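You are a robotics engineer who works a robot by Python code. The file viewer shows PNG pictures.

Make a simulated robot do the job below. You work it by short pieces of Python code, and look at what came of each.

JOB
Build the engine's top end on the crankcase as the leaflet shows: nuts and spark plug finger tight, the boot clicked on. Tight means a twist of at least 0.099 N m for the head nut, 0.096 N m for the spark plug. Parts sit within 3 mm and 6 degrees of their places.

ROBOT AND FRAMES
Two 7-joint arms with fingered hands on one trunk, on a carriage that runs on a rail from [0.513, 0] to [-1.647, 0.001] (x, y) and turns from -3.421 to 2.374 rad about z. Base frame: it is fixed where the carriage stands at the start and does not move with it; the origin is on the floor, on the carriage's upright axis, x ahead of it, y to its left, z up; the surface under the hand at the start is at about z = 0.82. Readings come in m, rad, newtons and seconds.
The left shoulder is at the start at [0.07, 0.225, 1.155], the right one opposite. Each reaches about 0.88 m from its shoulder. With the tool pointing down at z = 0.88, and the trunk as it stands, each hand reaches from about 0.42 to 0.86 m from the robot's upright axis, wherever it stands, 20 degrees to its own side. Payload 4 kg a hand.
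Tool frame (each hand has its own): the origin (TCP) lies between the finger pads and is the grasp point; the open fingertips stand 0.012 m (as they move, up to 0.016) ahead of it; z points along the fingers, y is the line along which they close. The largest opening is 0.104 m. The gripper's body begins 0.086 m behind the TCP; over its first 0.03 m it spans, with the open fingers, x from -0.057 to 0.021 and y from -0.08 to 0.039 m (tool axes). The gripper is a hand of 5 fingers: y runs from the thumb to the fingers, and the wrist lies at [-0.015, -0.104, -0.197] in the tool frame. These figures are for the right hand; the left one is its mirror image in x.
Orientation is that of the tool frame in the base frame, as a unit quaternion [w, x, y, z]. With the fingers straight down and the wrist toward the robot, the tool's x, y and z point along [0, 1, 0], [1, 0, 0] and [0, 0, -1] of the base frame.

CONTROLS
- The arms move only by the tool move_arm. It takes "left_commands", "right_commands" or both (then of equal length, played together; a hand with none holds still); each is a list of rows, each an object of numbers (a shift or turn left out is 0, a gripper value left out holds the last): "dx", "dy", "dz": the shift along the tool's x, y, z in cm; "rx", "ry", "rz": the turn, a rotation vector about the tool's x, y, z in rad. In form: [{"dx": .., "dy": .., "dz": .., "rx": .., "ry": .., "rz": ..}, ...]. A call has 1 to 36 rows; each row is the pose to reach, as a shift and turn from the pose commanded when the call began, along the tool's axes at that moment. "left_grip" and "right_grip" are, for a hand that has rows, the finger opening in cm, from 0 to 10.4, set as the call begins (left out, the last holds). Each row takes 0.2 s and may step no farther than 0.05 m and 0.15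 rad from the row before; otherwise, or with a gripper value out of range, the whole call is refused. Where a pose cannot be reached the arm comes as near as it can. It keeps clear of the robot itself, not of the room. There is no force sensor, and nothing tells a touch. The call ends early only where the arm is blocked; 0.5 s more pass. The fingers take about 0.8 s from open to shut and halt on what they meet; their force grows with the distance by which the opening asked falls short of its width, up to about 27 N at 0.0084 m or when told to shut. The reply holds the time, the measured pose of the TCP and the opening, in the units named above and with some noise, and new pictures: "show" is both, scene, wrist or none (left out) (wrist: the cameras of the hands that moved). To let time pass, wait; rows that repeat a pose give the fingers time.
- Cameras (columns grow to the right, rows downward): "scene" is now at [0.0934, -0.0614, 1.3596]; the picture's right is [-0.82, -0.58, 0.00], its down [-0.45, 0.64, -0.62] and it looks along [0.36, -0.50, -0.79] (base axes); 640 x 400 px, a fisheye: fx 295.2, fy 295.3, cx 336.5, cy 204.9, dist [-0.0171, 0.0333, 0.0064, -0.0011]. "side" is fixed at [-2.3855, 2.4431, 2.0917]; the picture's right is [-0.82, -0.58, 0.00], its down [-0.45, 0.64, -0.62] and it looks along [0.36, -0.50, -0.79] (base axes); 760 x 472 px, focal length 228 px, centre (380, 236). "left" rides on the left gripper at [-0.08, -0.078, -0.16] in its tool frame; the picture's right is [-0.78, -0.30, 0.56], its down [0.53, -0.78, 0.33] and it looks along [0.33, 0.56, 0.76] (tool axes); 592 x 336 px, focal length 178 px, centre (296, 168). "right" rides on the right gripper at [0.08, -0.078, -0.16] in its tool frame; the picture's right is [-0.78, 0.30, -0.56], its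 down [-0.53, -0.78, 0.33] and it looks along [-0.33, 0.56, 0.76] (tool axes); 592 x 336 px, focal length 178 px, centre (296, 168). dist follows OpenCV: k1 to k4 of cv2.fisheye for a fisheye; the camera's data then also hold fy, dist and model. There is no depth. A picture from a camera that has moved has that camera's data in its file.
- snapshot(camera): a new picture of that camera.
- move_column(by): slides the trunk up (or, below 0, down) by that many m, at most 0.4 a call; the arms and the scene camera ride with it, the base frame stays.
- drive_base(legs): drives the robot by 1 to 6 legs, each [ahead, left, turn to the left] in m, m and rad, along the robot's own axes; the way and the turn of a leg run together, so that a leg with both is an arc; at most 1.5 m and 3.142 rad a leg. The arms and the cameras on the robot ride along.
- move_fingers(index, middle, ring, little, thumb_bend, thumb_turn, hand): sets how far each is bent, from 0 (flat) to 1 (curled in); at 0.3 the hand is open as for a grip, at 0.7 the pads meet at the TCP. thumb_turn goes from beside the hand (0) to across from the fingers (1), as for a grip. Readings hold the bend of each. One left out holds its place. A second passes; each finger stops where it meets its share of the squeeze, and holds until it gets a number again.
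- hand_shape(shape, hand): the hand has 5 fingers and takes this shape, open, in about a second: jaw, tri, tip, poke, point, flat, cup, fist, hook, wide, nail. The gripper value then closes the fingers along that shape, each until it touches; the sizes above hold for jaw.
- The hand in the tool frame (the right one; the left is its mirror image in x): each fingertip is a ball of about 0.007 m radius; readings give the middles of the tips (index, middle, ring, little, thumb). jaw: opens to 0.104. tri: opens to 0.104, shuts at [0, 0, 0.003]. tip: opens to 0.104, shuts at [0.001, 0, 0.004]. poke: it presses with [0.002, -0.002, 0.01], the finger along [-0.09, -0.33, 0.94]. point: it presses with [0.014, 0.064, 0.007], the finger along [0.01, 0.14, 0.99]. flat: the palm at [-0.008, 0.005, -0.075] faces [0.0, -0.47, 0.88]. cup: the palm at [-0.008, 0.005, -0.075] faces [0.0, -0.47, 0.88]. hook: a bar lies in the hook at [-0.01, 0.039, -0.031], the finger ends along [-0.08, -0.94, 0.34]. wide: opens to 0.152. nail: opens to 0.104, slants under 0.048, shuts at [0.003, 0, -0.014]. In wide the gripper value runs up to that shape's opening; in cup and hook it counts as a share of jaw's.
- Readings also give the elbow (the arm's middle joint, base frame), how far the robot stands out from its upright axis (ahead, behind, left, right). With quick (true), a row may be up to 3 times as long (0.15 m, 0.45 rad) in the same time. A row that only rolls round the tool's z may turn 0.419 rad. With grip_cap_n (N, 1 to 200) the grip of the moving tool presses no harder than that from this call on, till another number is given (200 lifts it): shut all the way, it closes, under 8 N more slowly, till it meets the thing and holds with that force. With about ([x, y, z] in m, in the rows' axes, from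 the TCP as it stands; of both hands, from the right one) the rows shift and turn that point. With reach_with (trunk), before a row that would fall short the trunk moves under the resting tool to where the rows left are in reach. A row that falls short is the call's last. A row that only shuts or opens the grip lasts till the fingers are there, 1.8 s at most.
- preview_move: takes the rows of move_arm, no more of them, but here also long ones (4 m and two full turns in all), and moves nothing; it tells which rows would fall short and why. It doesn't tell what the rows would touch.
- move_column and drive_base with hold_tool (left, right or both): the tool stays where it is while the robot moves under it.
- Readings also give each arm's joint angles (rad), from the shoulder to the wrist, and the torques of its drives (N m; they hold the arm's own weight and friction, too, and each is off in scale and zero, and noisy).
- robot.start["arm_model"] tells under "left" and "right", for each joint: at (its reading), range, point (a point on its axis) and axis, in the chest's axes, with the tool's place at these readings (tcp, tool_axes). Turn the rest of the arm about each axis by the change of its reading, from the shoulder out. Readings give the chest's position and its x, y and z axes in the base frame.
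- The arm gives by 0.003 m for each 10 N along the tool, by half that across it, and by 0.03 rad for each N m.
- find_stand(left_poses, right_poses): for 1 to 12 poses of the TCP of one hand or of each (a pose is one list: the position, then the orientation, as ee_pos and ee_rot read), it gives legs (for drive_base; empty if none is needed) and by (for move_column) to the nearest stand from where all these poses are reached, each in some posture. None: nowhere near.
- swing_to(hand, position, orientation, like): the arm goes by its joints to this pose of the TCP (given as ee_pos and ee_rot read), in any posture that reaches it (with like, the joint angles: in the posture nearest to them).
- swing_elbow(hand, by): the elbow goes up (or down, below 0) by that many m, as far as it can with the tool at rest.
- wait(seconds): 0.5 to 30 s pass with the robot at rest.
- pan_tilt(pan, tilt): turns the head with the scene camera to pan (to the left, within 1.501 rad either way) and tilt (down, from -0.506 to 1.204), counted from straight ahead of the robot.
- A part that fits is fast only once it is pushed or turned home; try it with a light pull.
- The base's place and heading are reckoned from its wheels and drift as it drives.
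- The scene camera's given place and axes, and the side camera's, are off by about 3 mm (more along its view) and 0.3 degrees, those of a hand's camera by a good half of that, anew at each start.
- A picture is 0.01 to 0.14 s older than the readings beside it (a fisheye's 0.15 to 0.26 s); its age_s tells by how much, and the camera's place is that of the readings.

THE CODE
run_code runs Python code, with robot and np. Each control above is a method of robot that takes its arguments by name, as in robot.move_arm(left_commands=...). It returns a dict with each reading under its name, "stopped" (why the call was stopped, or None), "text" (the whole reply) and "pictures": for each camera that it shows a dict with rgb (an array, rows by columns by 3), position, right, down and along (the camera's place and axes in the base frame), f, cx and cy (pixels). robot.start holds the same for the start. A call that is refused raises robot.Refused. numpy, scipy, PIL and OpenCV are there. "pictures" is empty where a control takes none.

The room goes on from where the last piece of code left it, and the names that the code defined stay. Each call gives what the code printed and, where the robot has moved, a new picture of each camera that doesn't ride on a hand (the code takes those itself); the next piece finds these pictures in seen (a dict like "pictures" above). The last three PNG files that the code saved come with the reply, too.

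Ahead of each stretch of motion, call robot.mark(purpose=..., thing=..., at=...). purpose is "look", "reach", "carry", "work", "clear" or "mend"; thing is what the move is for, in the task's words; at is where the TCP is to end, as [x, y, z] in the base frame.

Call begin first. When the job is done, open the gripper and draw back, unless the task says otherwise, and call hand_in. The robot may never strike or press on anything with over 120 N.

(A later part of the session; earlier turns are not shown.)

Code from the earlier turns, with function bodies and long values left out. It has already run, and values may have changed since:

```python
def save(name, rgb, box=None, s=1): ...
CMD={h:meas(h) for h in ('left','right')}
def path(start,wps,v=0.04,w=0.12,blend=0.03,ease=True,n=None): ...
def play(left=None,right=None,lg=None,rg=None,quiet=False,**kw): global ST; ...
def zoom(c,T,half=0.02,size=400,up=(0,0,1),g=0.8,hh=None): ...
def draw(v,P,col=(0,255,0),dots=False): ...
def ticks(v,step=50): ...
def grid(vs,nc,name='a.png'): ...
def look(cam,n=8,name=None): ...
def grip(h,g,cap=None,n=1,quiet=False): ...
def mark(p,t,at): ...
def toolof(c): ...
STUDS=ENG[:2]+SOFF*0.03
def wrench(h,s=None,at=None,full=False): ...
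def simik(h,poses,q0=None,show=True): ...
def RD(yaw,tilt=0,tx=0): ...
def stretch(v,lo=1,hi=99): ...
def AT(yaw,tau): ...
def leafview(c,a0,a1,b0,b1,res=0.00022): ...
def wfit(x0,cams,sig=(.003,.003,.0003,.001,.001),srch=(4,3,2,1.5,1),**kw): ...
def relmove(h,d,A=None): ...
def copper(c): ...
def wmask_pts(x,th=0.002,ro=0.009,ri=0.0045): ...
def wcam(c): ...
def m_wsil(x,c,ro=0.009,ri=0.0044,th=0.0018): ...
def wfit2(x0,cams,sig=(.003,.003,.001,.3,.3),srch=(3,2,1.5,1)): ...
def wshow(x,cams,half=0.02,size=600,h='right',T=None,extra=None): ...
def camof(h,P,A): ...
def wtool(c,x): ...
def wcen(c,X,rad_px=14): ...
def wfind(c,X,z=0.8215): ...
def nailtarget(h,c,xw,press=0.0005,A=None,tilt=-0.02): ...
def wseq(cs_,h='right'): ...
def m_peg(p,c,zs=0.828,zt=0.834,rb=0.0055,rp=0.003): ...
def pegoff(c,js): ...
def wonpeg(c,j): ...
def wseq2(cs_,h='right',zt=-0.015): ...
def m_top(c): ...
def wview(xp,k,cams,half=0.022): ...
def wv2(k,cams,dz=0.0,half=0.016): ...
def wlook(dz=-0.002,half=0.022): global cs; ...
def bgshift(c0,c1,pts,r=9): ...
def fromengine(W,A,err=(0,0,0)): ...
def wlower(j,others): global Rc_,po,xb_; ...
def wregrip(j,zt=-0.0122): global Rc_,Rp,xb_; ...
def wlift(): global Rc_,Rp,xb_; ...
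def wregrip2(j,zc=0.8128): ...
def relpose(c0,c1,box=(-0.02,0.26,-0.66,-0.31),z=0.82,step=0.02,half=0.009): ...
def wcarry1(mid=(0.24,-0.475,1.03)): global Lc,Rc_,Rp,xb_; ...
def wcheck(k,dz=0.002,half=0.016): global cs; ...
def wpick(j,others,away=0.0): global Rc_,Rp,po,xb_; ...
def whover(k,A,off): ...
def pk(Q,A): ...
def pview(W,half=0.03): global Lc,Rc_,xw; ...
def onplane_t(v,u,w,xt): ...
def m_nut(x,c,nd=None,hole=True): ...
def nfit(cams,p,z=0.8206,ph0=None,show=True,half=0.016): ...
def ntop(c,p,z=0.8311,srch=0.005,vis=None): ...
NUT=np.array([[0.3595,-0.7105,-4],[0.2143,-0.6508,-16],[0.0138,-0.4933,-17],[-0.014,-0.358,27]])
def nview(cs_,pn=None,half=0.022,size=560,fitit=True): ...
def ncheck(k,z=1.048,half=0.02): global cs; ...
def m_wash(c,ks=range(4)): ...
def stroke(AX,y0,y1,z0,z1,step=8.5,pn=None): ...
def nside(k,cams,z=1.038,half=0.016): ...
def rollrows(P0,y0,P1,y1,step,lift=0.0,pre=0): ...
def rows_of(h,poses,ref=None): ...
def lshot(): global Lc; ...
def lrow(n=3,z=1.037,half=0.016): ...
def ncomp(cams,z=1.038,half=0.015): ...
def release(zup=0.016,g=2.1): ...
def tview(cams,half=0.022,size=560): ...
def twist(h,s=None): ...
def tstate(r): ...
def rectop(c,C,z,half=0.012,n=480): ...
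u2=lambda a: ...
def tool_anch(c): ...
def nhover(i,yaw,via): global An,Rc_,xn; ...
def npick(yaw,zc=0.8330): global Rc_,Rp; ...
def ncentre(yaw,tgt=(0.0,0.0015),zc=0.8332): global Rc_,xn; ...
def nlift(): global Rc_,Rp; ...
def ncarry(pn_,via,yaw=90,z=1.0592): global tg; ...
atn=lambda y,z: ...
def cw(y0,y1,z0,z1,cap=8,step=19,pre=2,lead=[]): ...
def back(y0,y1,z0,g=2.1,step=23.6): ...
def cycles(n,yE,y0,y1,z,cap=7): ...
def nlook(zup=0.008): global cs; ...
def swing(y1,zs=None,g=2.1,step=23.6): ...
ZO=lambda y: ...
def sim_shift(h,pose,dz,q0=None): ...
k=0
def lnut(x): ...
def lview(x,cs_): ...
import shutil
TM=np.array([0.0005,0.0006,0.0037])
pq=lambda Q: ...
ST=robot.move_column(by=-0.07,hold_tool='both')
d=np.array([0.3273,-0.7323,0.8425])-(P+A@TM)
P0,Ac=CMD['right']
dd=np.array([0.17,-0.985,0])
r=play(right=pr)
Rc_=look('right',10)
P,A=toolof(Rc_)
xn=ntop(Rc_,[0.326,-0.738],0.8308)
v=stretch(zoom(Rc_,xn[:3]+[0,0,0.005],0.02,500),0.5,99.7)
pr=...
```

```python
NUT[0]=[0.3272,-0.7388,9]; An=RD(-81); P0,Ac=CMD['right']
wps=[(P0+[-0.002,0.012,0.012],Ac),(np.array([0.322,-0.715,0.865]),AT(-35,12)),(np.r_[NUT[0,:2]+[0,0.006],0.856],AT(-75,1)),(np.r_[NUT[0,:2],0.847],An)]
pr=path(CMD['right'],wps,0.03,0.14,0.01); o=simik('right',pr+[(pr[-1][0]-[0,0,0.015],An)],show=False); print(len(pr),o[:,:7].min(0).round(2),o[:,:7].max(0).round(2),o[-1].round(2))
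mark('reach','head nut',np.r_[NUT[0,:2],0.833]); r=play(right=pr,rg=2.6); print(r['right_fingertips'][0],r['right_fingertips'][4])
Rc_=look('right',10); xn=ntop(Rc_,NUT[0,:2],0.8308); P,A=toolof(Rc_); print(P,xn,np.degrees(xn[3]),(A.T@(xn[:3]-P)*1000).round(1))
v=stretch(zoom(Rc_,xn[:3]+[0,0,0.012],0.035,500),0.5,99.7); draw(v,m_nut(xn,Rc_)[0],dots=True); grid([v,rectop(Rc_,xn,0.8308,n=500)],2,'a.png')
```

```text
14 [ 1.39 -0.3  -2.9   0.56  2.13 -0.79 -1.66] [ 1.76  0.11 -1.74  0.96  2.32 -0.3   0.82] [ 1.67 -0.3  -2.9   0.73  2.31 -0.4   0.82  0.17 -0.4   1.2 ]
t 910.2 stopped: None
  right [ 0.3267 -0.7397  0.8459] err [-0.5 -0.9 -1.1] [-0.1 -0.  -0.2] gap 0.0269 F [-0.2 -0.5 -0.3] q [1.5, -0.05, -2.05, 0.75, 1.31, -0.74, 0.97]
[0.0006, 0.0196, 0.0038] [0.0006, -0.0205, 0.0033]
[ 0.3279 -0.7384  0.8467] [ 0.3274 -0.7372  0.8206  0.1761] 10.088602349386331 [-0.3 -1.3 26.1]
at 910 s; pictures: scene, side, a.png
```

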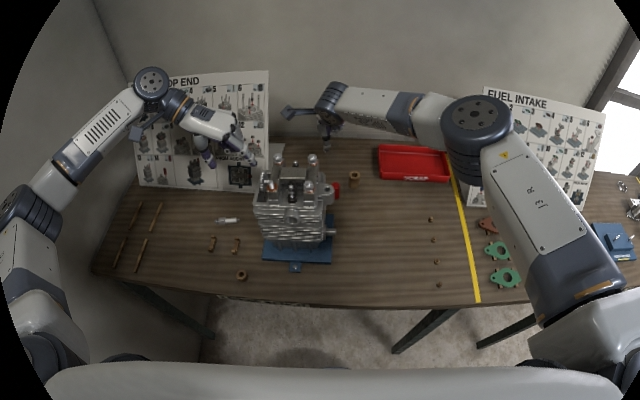

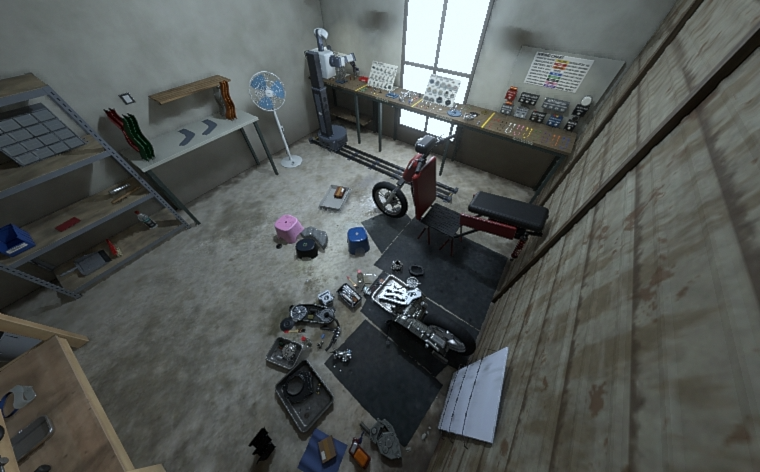

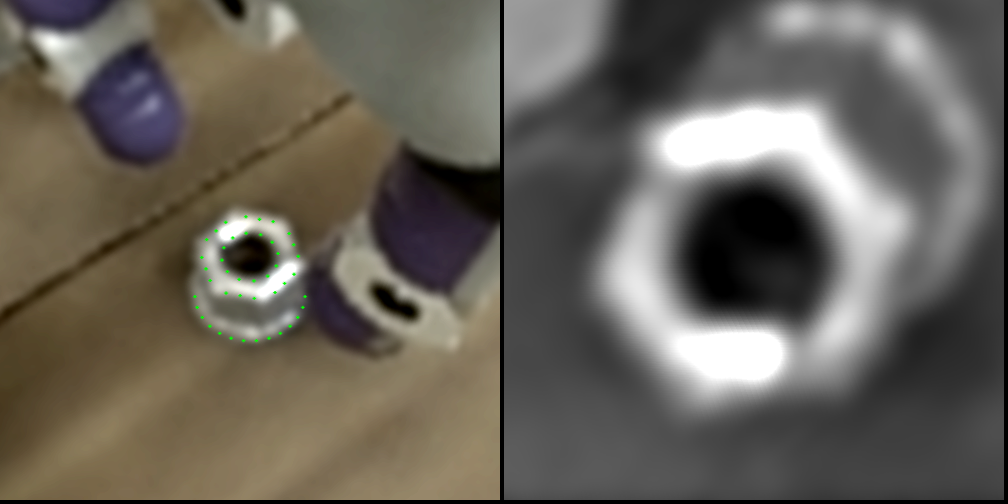

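```python
e=ncentre(-80,tgt=(0.0006,0.0),zc=0.8333)
v=stretch(zoom(Rc_,xn[:3],0.03,600),0.5,99.7); draw(v,m_nut(xn,Rc_)[0],dots=True); save('a.png',v['rgb'])
print(toolof(Rc_)[0],ST['right_ee_pos'],wrench('right').round(1),ST['right_fingertips'][0],ST['right_fingertips'][4])
```

```text
t 911.3 stopped: None
  right [ 0.3272 -0.7379  0.8342] err [ 1.1 -0.2  0.9] [-0.1 -0.  -0. ] gap 0.0269 F [-0.  -0.5 -0.6] q [1.43, -0.04, -1.92, 0.73, 1.2, -0.76, 0.93]
nut in tool [-0.4  0.3 13.3] 90
[ 0.3255 -0.7374  0.8332] [0.3272, -0.7379, 0.8342] [-0.  -0.5 -0.6] [0.0006, 0.0196, 0.0038] [0.0006, -0.0205, 0.0033]
at 911 s; pictures: scene, side, a.png
```

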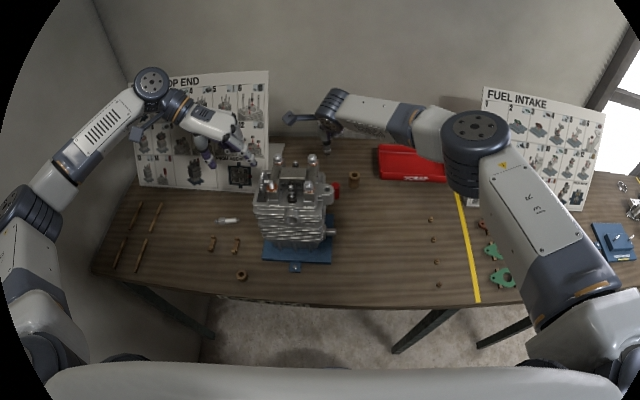

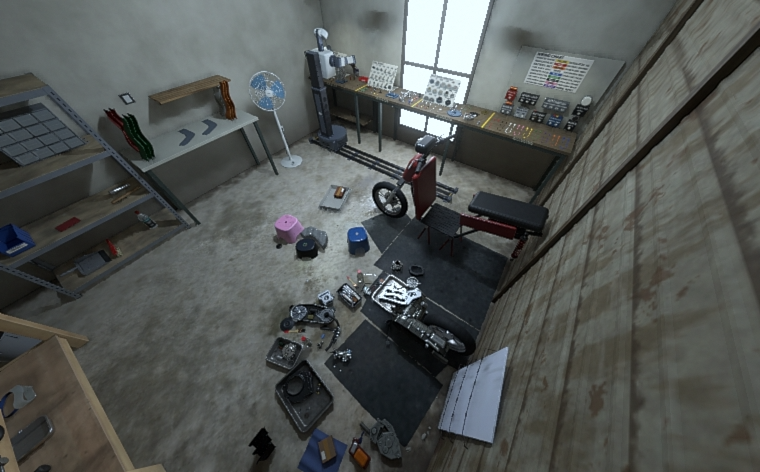

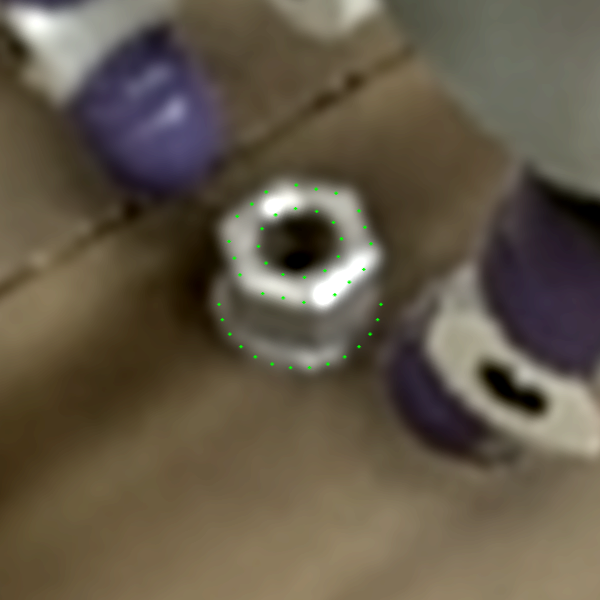

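```python
P0,Ac=CMD['right']; r=play(right=[(P0+Ac@[-0.0013,0,0.0009],Ac)]); R0=look('right',6)
r=grip('right',0,cap=4); Rp=look('right',6); print(wrench('right').round(1)); nview([R0,Rp],np.array([0.0,0.0,0.0125]))
```

```text
t 911.8 stopped: None
  right [ 0.3242 -0.7384  0.8323] err [-0.6 -0.5 -0.1] [-0.1 -0.   0.1] gap 0.0269 F [ 0. -1. -2.] q [1.43, -0.03, -1.92, 0.74, 1.2, -0.76, 0.93]
t 912.6 stopped: None
  right [ 0.3239 -0.7386  0.8325] err [-0.9 -0.7  0.1] [-0.2 -0.  -0. ] gap 0.0125 F [-0.2  0.4 -1.9] q [1.43, -0.03, -1.92, 0.73, 1.2, -0.76, 0.93]
   tips [[0.0011, 0.0133, 0.0045], [-0.0084, -0.0032, -0.0464], [-0.0242, -0.007, -0.0558], [-0.0359, -0.0079, -0.0619], [-0.0004, -0.0132, 0.0025]]
[-0.2  0.4 -1.9]
R876 911.8 nut in tool [ 2.   0.4 12.5] hex-yaw 28 tips [[0.6, 19.6, 3.8], [-8.4, -3.2, -46.4], [0.6, -20.5, 3.3]]
R877 912.6 nut in tool [ 2.4  0.  12.5] hex-yaw 29 tips [[1.1, 13.3, 4.5], [-8.4, -3.2, -46.4], [-0.4, -13.2, 2.5]]
at 913 s; pictures: scene, side, a.png
```

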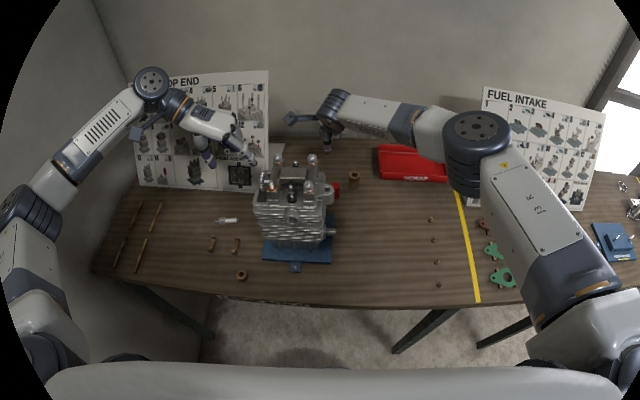

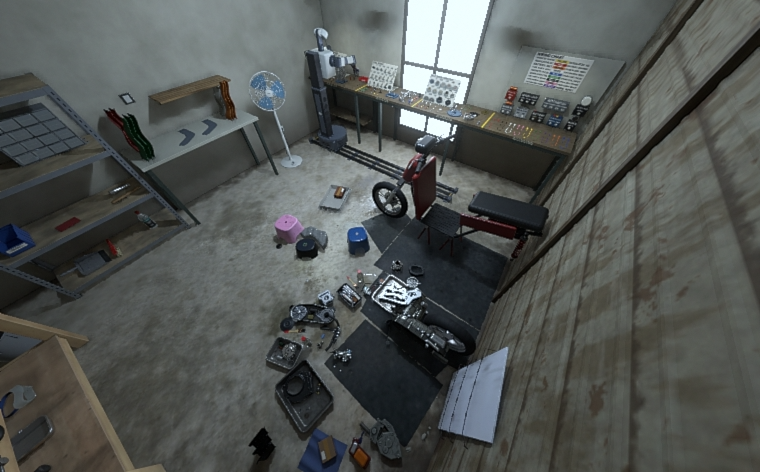

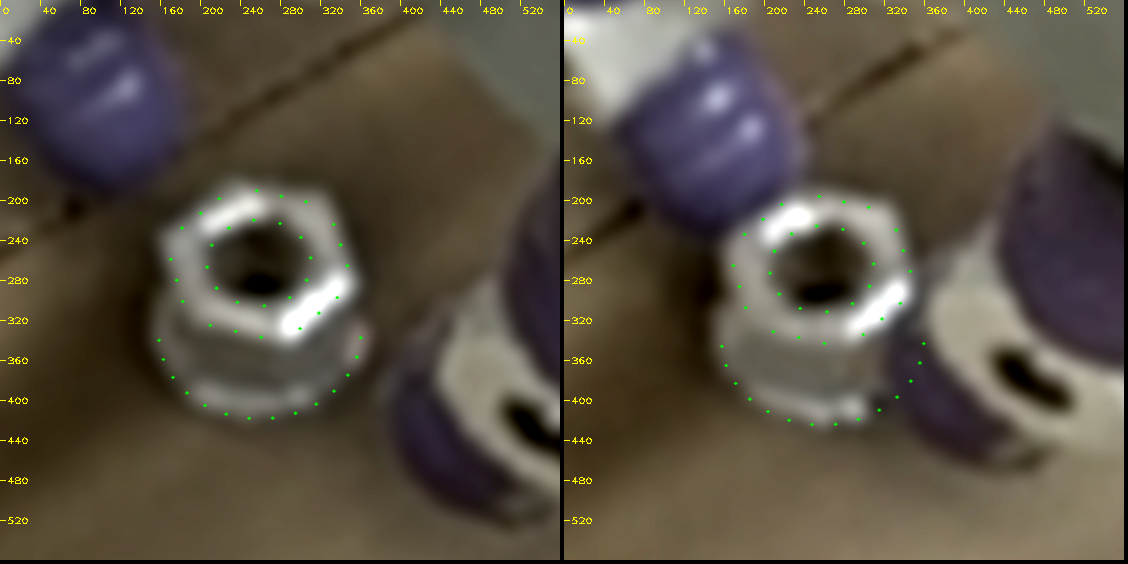

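```python
P0,Ac=CMD['right']; r=play(right=[(P0+Ac@[0.0006,0,-0.0005],Ac),(P0+Ac@[0.0011,0,-0.0004],Ac)],rg=2.0); R0=look('right',6); o=nview([R0],np.array([0.0,0.0,0.0125]))
if abs(o[0]-0.0009)<0.0009:
    r=grip('right',0,cap=4); Rp=look('right',6); print(wrench('right').round(1)); nview([R0,Rp],np.array([0.0,0.0,0.0125]))
```

```text
t 913.8 stopped: None
  right [ 0.3245 -0.7386  0.8324] err [-1.4 -0.9 -0.4] [-0.2 -0.  -0. ] gap 0.0202 F [ 0.3  0.7 -1.9] q [1.43, -0.03, -1.92, 0.73, 1.2, -0.76, 0.93]
R878 913.8 nut in tool [ 1.9 -0.7 12.5] hex-yaw -29 tips [[-0.4, 17.0, 4.2], [-8.4, -3.2, -46.4], [-0.1, -18.3, 3.3]]
at 914 s; pictures: scene, side, a.png
```

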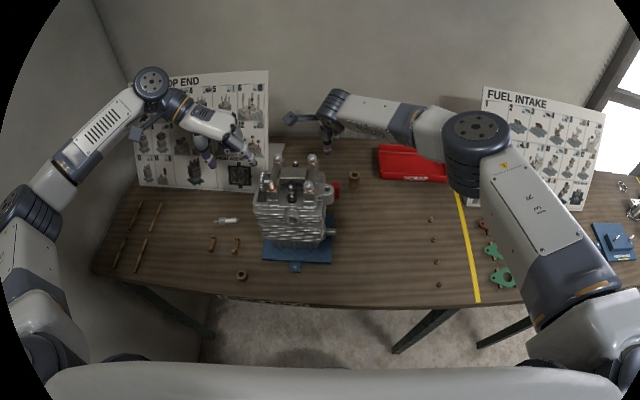

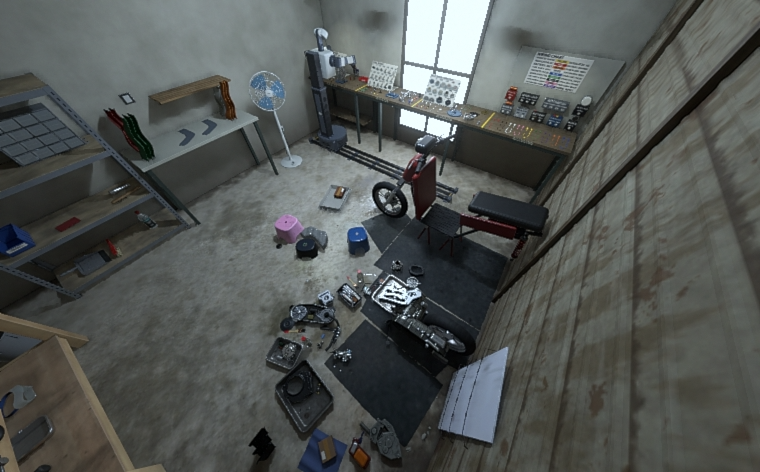

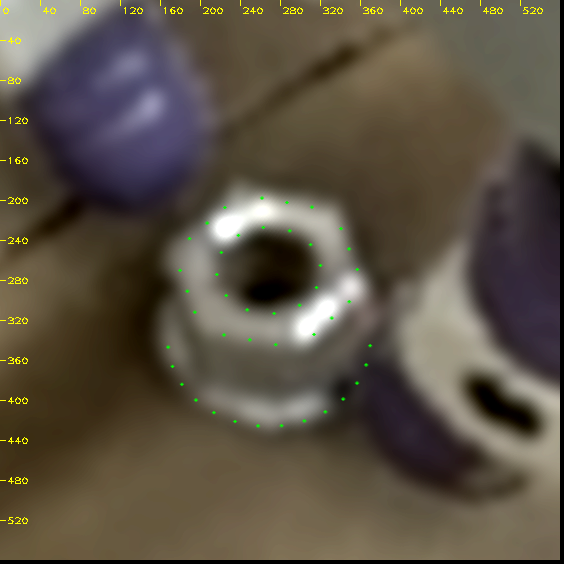

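```python
P0,Ac=CMD['right']; r=play(right=[(P0+Ac@[0.0007,0,-0.0008],Ac)]); R0=look('right',6); o=nview([R0],np.array([0.0,0.0,0.0128]))
if abs(o[0]-0.0008)<0.0010:
    r=grip('right',0,cap=4); Rp=look('right',6); print(wrench('right').round(1)); nview([R0,Rp],np.array([0.0,0.0,0.0128]))
```

```text
t 914.2 stopped: None
  right [ 0.3259 -0.7373  0.832 ] err [-0.7  0.3 -1.6] [-0.1 -0.  -0. ] gap 0.0206 F [-0.1  0.1 -1.1] q [1.43, -0.04, -1.92, 0.73, 1.2, -0.76, 0.93]
R879 914.2 nut in tool [ 0.5 -0.5 12.8] hex-yaw -29 tips [[-0.4, 17.0, 4.2], [-8.4, -3.2, -46.4], [-0.1, -18.3, 3.3]]
t 915.1 stopped: None
  right [ 0.3258 -0.7374  0.8323] err [-0.8  0.2 -1.3] [-0.1 -0.  -0. ] gap 0.0076 F [-0.1 -0.2 -1.1] q [1.43, -0.03, -1.92, 0.73, 1.2, -0.76, 0.93]
   tips [[0.0013, 0.0108, 0.004], [-0.0077, -0.0039, -0.049], [-0.025, -0.0068, -0.0583], [-0.0359, -0.0084, -0.0646], [-0.0007, -0.0127, 0.0031]]
[-0.1 -0.2 -1.1]
R879 914.2 nut in tool [ 0.5 -0.5 12.8] hex-yaw -29 tips [[-0.4, 17.0, 4.2], [-8.4, -3.2, -46.4], [-0.1, -18.3, 3.3]]
R880 915.1 nut in tool [ 0.9 -0.5 12.8] hex-yaw 29 tips [[1.3, 10.8, 4.0], [-7.7, -3.9, -49.0], [-0.7, -12.7, 3.1]]
at 915 s; pictures: scene, side, a.png
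```

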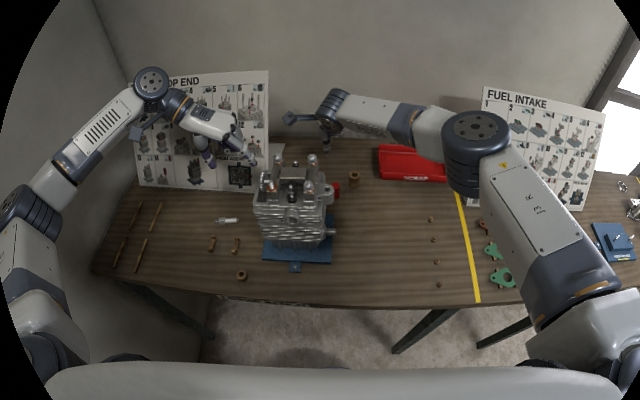

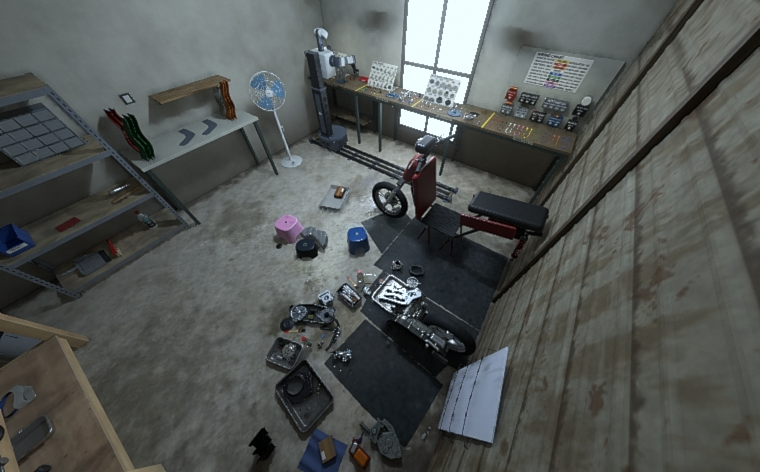

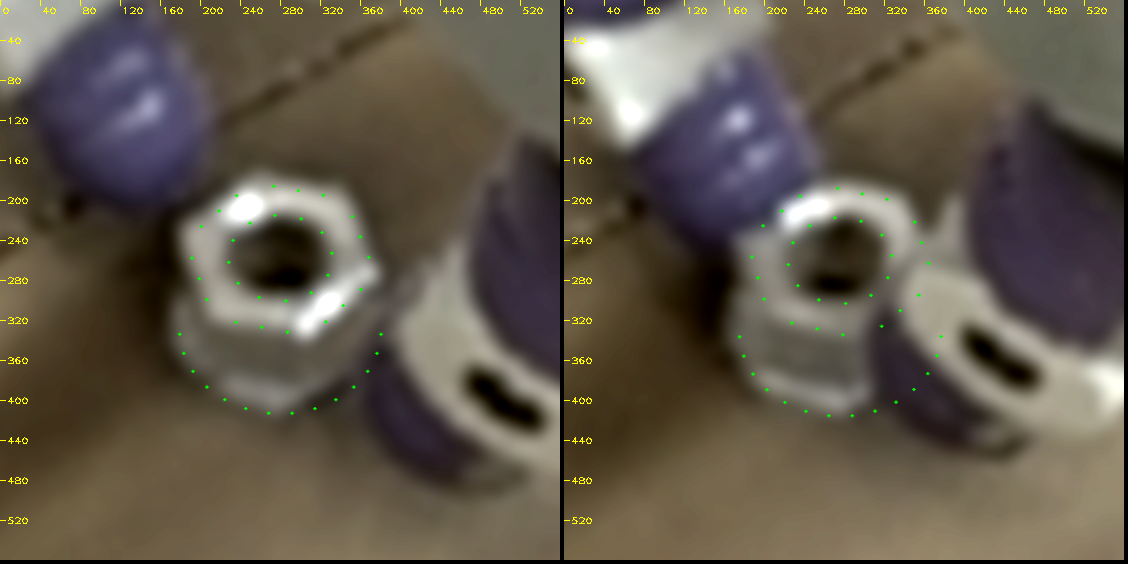

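```python
P0,Ac=CMD['right']; mark('carry','head nut',np.r_[STUDS[k],1.05])
r=play(right=[(P0+[0,0,0.003],Ac),(P0+[0,0.001,0.009],Ac),(P0+[0,0.006,0.02],Ac),(P0+[0,0.016,0.032],RD(-76)),(P0+[0,0.026,0.042],RD(-72))],grip_cap_n=3)
Rc_=look('right',6); o=nview([Rp,Rc_],np.array([0.0,0.0,0.0128]))
```

```text
t 916.6 stopped: None
  right [ 0.3253 -0.7121  0.8751] err [-1.3 -0.5 -0.5] [-0.1  0.1  0.1] gap 0.0059 F [-0.5  0.5  0.3] q [1.52, 0.1, -1.89, 1.0, 1.19, -0.79, 0.89]
R880 915.1 nut in tool [ 0.9 -0.5 12.8] hex-yaw 29 tips [[1.3, 10.8, 4.0], [-7.7, -3.9, -49.0], [-0.7, -12.7, 3.1]]
R881 916.6 nut in tool [ 1.  -0.5 12.8] hex-yaw 16 tips [[1.3, 10.8, 4.0], [-7.2, -2.4, -53.7], [-0.4, -12.9, 3.8]]
at 917 s; pictures: scene, side, a.png
```

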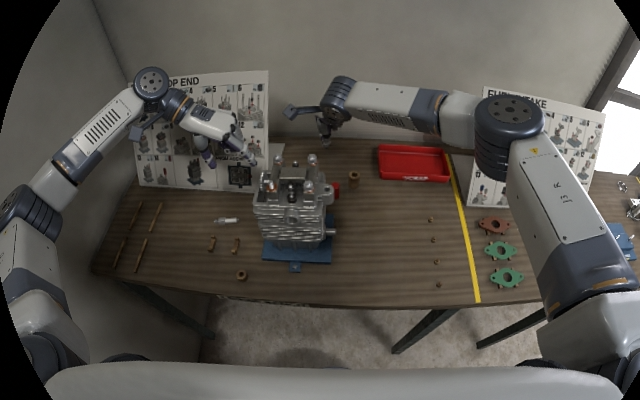

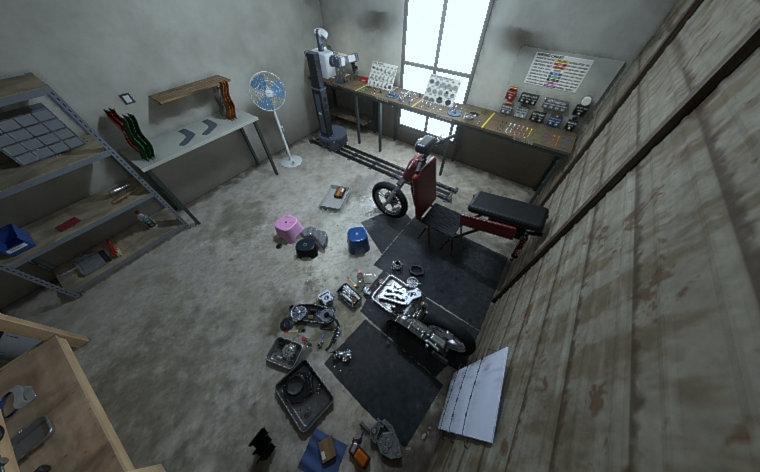

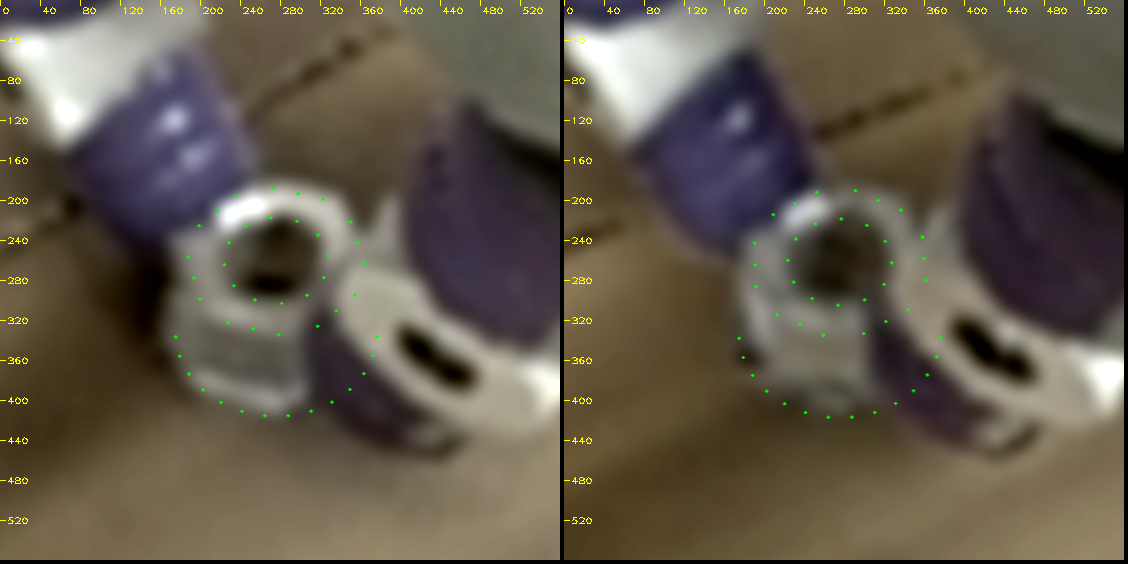

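```python
pr=path(CMD['right'],[(np.array([0.33,-0.67,0.98]),RD(-40)),(np.array([0.345,-0.575,1.075]),RD(15))],0.045,0.14,0.025); o=simik('right',pr,show=False); print(len(pr),o[:,:7].min(0).round(2),o[:,:7].max(0).round(2))
r=play(right=pr); R1=Rc_; Rc_=look('right',5); o=nview([R1,Rc_],np.array([0.0,0.0,0.0128])); shutil.copy('a.png','b.png')
tp=np.array(ST['right_fingertips'])[[0,4]]
if tp[0,1]-tp[1,1]>0.0215 and np.linalg.norm(o[:2]-[0.001,-0.0005])<0.0015 and not r['stopped']:
    pn=np.array([0.0004,-0.001]); vs=ncarry(pn,[(np.array([0.365,-0.48,1.085]),RD(55))],z=1.060)
```

```text
12 [ 1.54  0.13 -1.87  1.05  1.23 -1.35 -0.9 ] [ 1.64  0.29 -1.41  1.2   2.05 -0.77  0.81]
t 919.5 stopped: None
  right [ 0.3435 -0.5753  1.0747] err [-1.5 -0.3 -0.3] [-0.  -0.3  0.3] gap 0.0059 F [-0.1  0.4 -0.8] q [1.63, 0.22, -1.39, 1.12, 2.04, -1.35, -0.91]
R881 916.6 nut in tool [ 1.  -0.5 12.8] hex-yaw 16 tips [[1.3, 10.8, 4.0], [-7.2, -2.4, -53.7], [-0.4, -12.9, 3.8]]
R882 919.5 nut in tool [ 1.5 -0.2 12.8] hex-yaw 14 tips [[1.3, 10.8, 4.0], [-7.2, -2.4, -53.7], [-0.4, -12.9, 3.8]]
11 [ 1.59 -0.09 -1.39  1.12  2.06 -1.91 -1.69] [ 1.63  0.21 -1.34  1.17  2.18 -1.38 -0.94]
t 922.2 stopped: None
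  right [ 0.3877 -0.4184  1.0583] err [-1.1  0.6 -1.7] [-0.  -0.1  0. ] gap 0.007 F [ 0.1 -0.1 -0.5] q [1.71, -0.07, -1.55, 1.16, 2.32, -1.8, -1.78]
[[1.3, 12.4, 4.3], [-7.3, -4.5, -53.7], [1.2, -11.8, 2.4]]
right right [ 0.7  -0.71  0.  ] px/mm 20.0
left right [ 0.12  0.99 -0.  ] px/mm 20.0
at 922 s; pictures: scene, side, b.png, a.png
```

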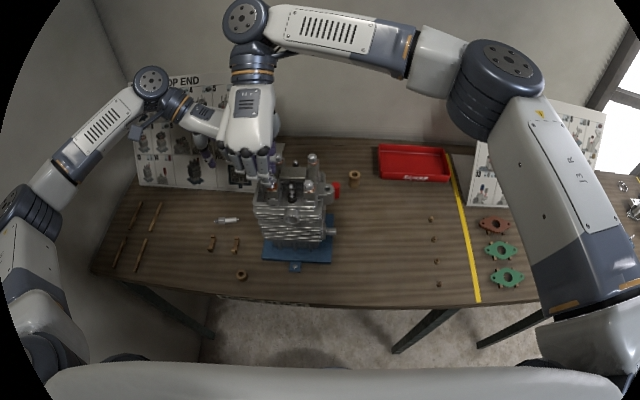

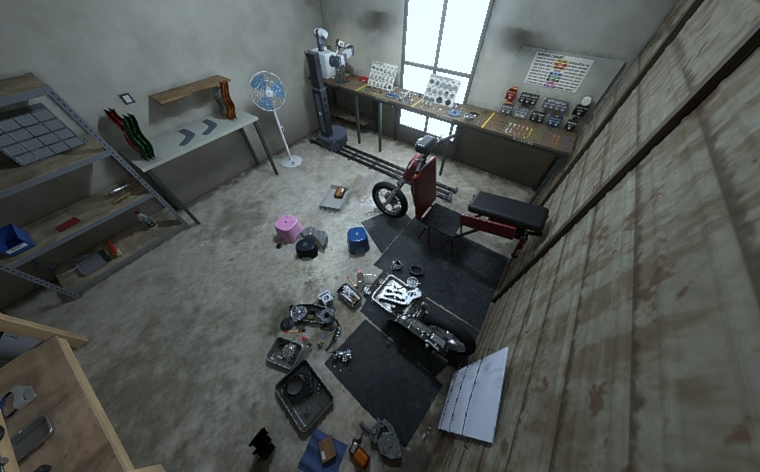

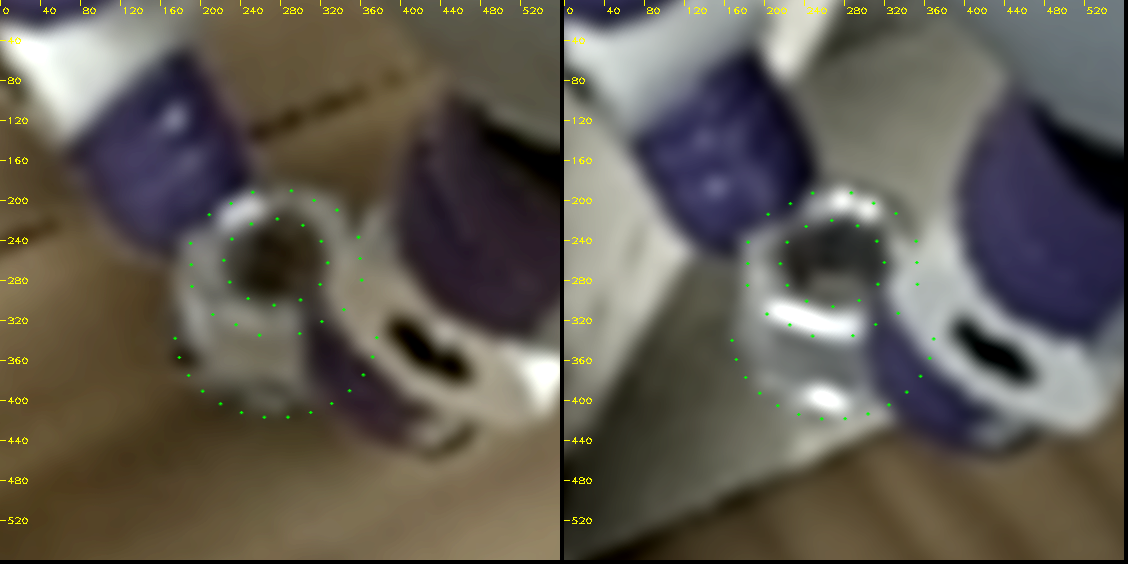

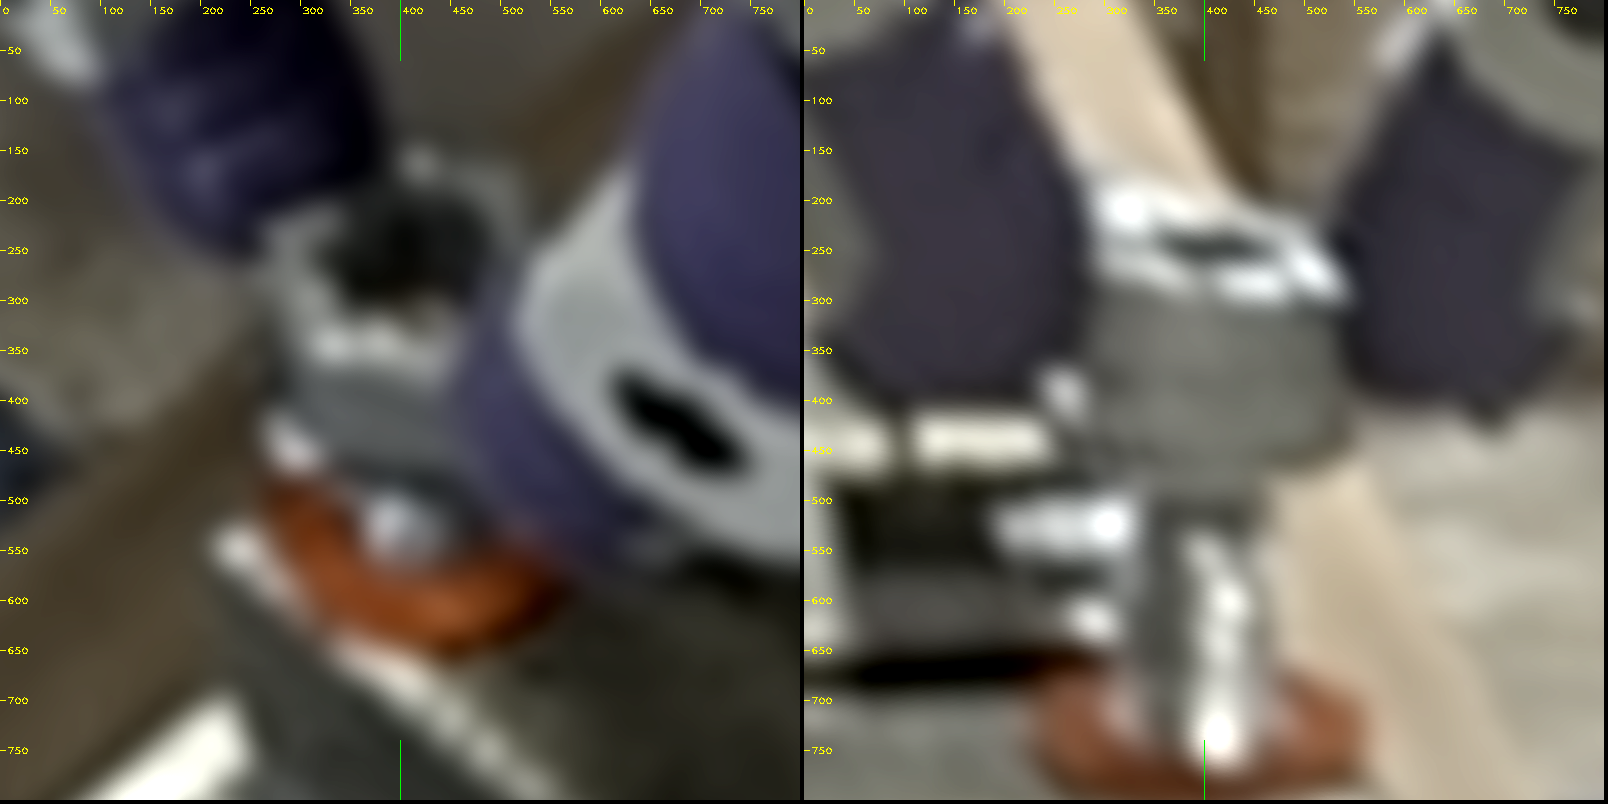

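```python
P0,Ac=CMD['right']; G=P0+[0,-0.0003,-0.007]
mark('carry','head nut',G)
r=play(right=[(P0+[0,-0.0003,-0.002],Ac),(P0+[0,-0.0003,-0.005],Ac),(G,Ac)])
vs=ncheck(k,1.042)
```

```text
t 923.3 stopped: None
  right [ 0.3889 -0.42    1.053 ] err [ 0.1 -0.7 -0. ] [-0.  -0.1 -0.1] gap 0.007 F [-1.   0.4 -1.3] q [1.7, -0.07, -1.55, 1.16, 2.31, -1.79, -1.78]
[[1.3, 12.4, 4.3], [-7.3, -4.5, -53.7], [0.1, -12.1, 2.9]]
right right [ 0.7  -0.72  0.  ] px/mm 20.0
left right [ 0.12  0.99 -0.  ] px/mm 20.0
at 923 s; pictures: scene, side, a.png
```

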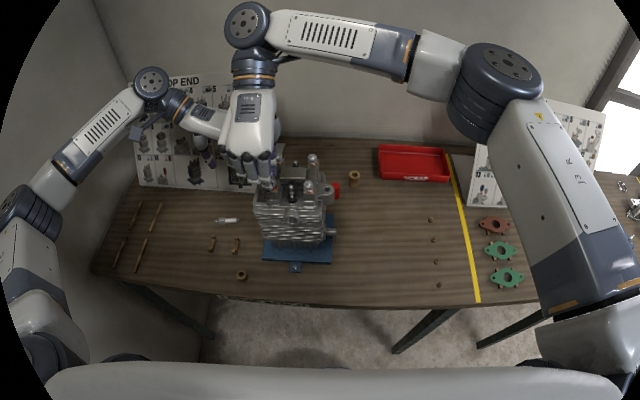

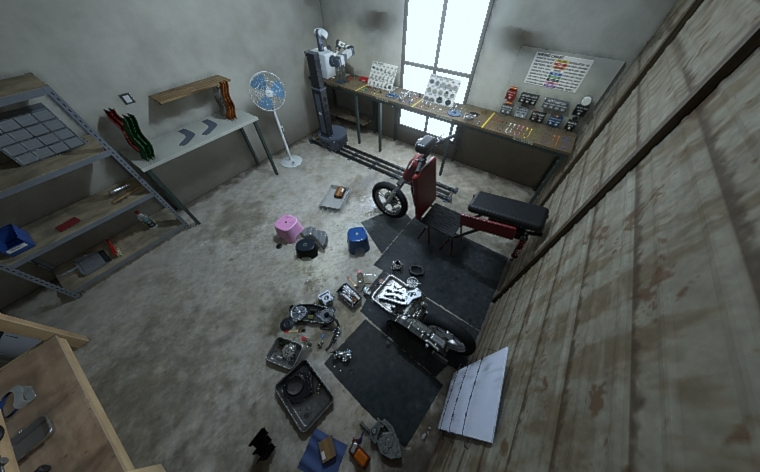

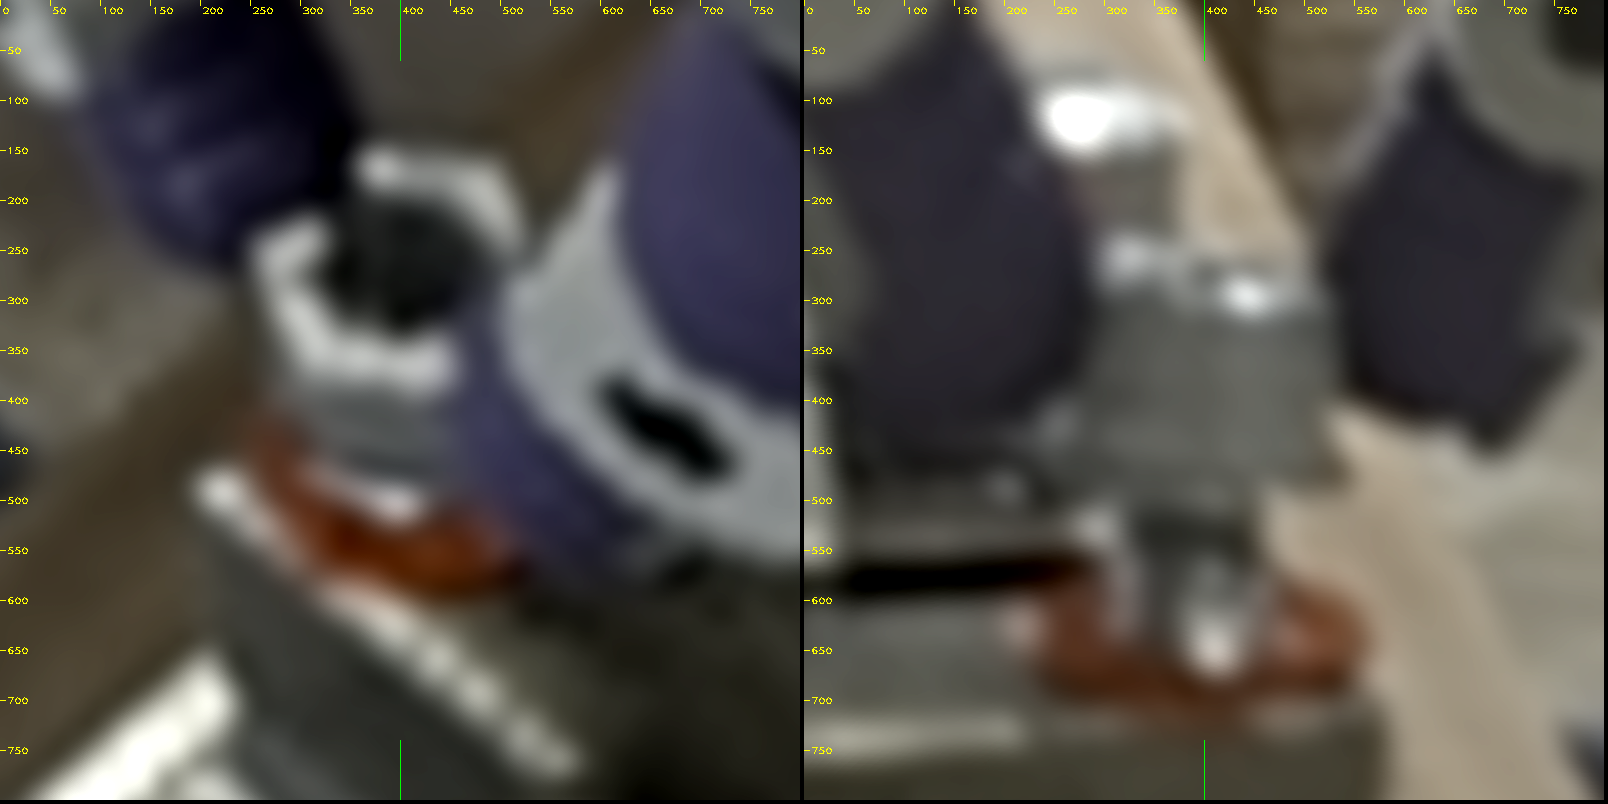

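```python
P0,Ac=CMD['right']; G=P0+[0,0,-0.004]
r=play(right=[(P0+[0,0,-0.002],Ac),(G,Ac)])
vs=ncheck(k,1.040)
PN=np.array([0.0004,0.0,0]); AX=G+Ac@PN; ZO=lambda y:0.0
ys=np.arange(90,-121,-15); o=simik('right',[atn(y,1.048) for y in ys],show=False)
for y,q in zip(ys,o): print(y,q.round(2))
```

```text
t 924.0 stopped: None
  right [ 0.3883 -0.4199  1.0493] err [-0.5 -0.6  0.3] [-0.  -0.1 -0.1] gap 0.0071 F [-0.5  0.5 -3.7] q [1.69, -0.07, -1.55, 1.16, 2.31, -1.79, -1.78]
[[1.3, 12.4, 4.3], [-7.3, -4.5, -53.7], [0.1, -12.1, 2.9]]
right right [ 0.7  -0.71  0.  ] px/mm 20.0
left right [ 0.12  0.99 -0.  ] px/mm 20.0
90 [ 1.69 -0.07 -1.56  1.17  2.3  -1.79 -1.78  0.1  -0.41  1.23]
75 [ 1.69  0.02 -1.56  1.26  2.32 -1.62 -1.56  0.08 -0.42  1.23]
60 [ 1.7   0.1  -1.57  1.37  2.32 -1.44 -1.34  0.05 -0.42  1.23]
45 [ 1.72  0.18 -1.6   1.49  2.29 -1.25 -1.1   0.02 -0.41  1.24]
30 [ 1.77  0.25 -1.65  1.62  2.23 -1.06 -0.83 -0.01 -0.41  1.25]
15 [ 1.86  0.3  -1.73  1.73  2.14 -0.87 -0.53 -0.02 -0.4   1.28]
0 [ 1.98  0.31 -1.86  1.84  2.01 -0.69 -0.15 -0.03 -0.39  1.32]
-15 [ 2.16  0.26 -2.01  1.93  1.85 -0.52  0.32 -0.01 -0.36  1.37]
-30 [ 2.35  0.14 -2.16  2.    1.64 -0.42  0.87  0.03 -0.33  1.42]
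-45 [ 2.46  0.04 -2.2   2.03  1.47 -0.47  1.36  0.06 -0.3   1.44]
-60 [ 2.51 -0.04 -2.19  2.03  1.47 -0.61  1.66  0.08 -0.29  1.45]
-75 [ 2.54 -0.12 -2.16  2.    1.58 -0.75  1.86  0.11 -0.27  1.46]
-90 [ 2.56 -0.2  -2.15  1.94  1.72 -0.88  2.01  0.14 -0.26  1.46]
-105 [ 2.57 -0.28 -2.14  1.85  1.88 -1.02  2.13  0.16 -0.26  1.45]
-120 [ 2.56 -0.34 -2.14  1.75  2.03 -1.15  2.24  0.19 -0.25  1.44]
at 924 s; pictures: scene, side, a.png
```

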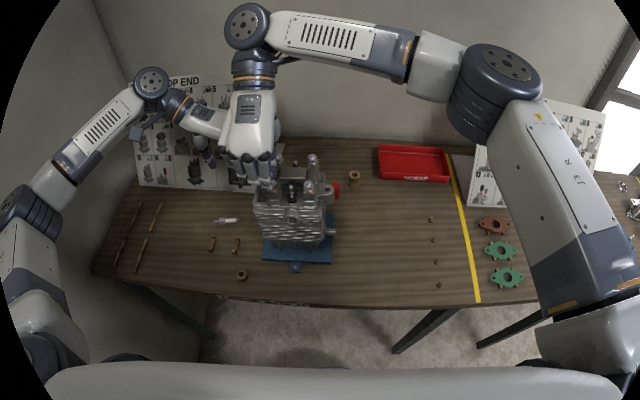

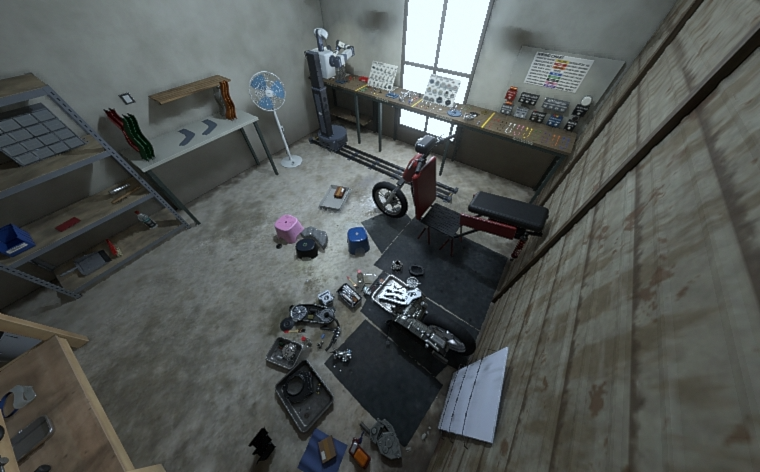

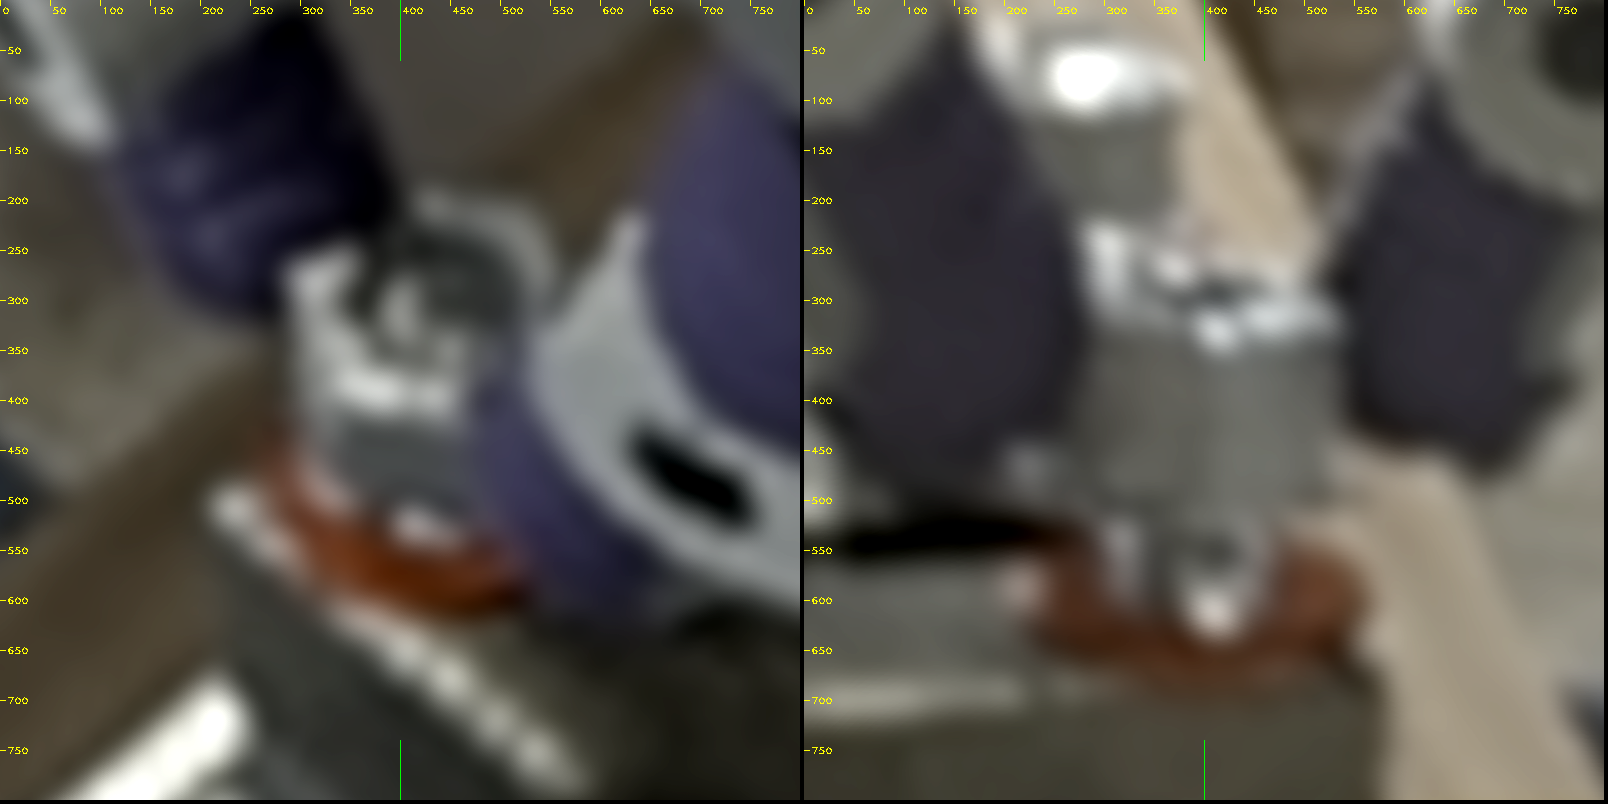

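```python
LS=[]; lshot()
r=cw(90,-30,1.0486,1.0480,cap=5,step=14,pre=0); lshot()
if not r['stopped']:
    P0,Ac=CMD['right']; r=play(right=[(P0+[0,0,0.002],Ac),(P0+[0,0,0.006],Ac)],rg=2.3,quiet=True); Ra=look('right',8)
    ST=robot.move_column(by=0.19,hold_tool='both'); print(ST['stopped'],ST['chest position'],ST['right_ee_pos'],CMD['right'][0],ST['right_joint angles'],ST['left_ee_pos'])
    Rc_=look('right',10); lshot(); print(toolof(Ra)[0],toolof(Rc_)[0]); lrow(3)
    grid([stretch(zoom(c,np.r_[STUDS[k],1.042],0.025,500),0.5,99.7) for c in (Ra,Rc_)],2,'b.png')
```

```text
926.4 tips [[0.8, 10.5, 4.9], [-8.3, -2.1, -57.6], [0.7, -13.0, 4.1]] F_t [-1.3 -2.5  0.4] twist -0.09 z 1.0486
None [0.2696, -0.0002, 1.3782] [0.3884, -0.4196, 1.0526] [ 0.3882 -0.4196  1.054 ] [1.782, 0.129, -2.19, 1.936, 0.768, -0.59, 1.332] [0.5023, -0.5253, 0.9776]
[ 0.3875 -0.42    1.0548] [ 0.3867 -0.4186  1.0538]
at 931 s; pictures: scene, side, a.png, b.png
```

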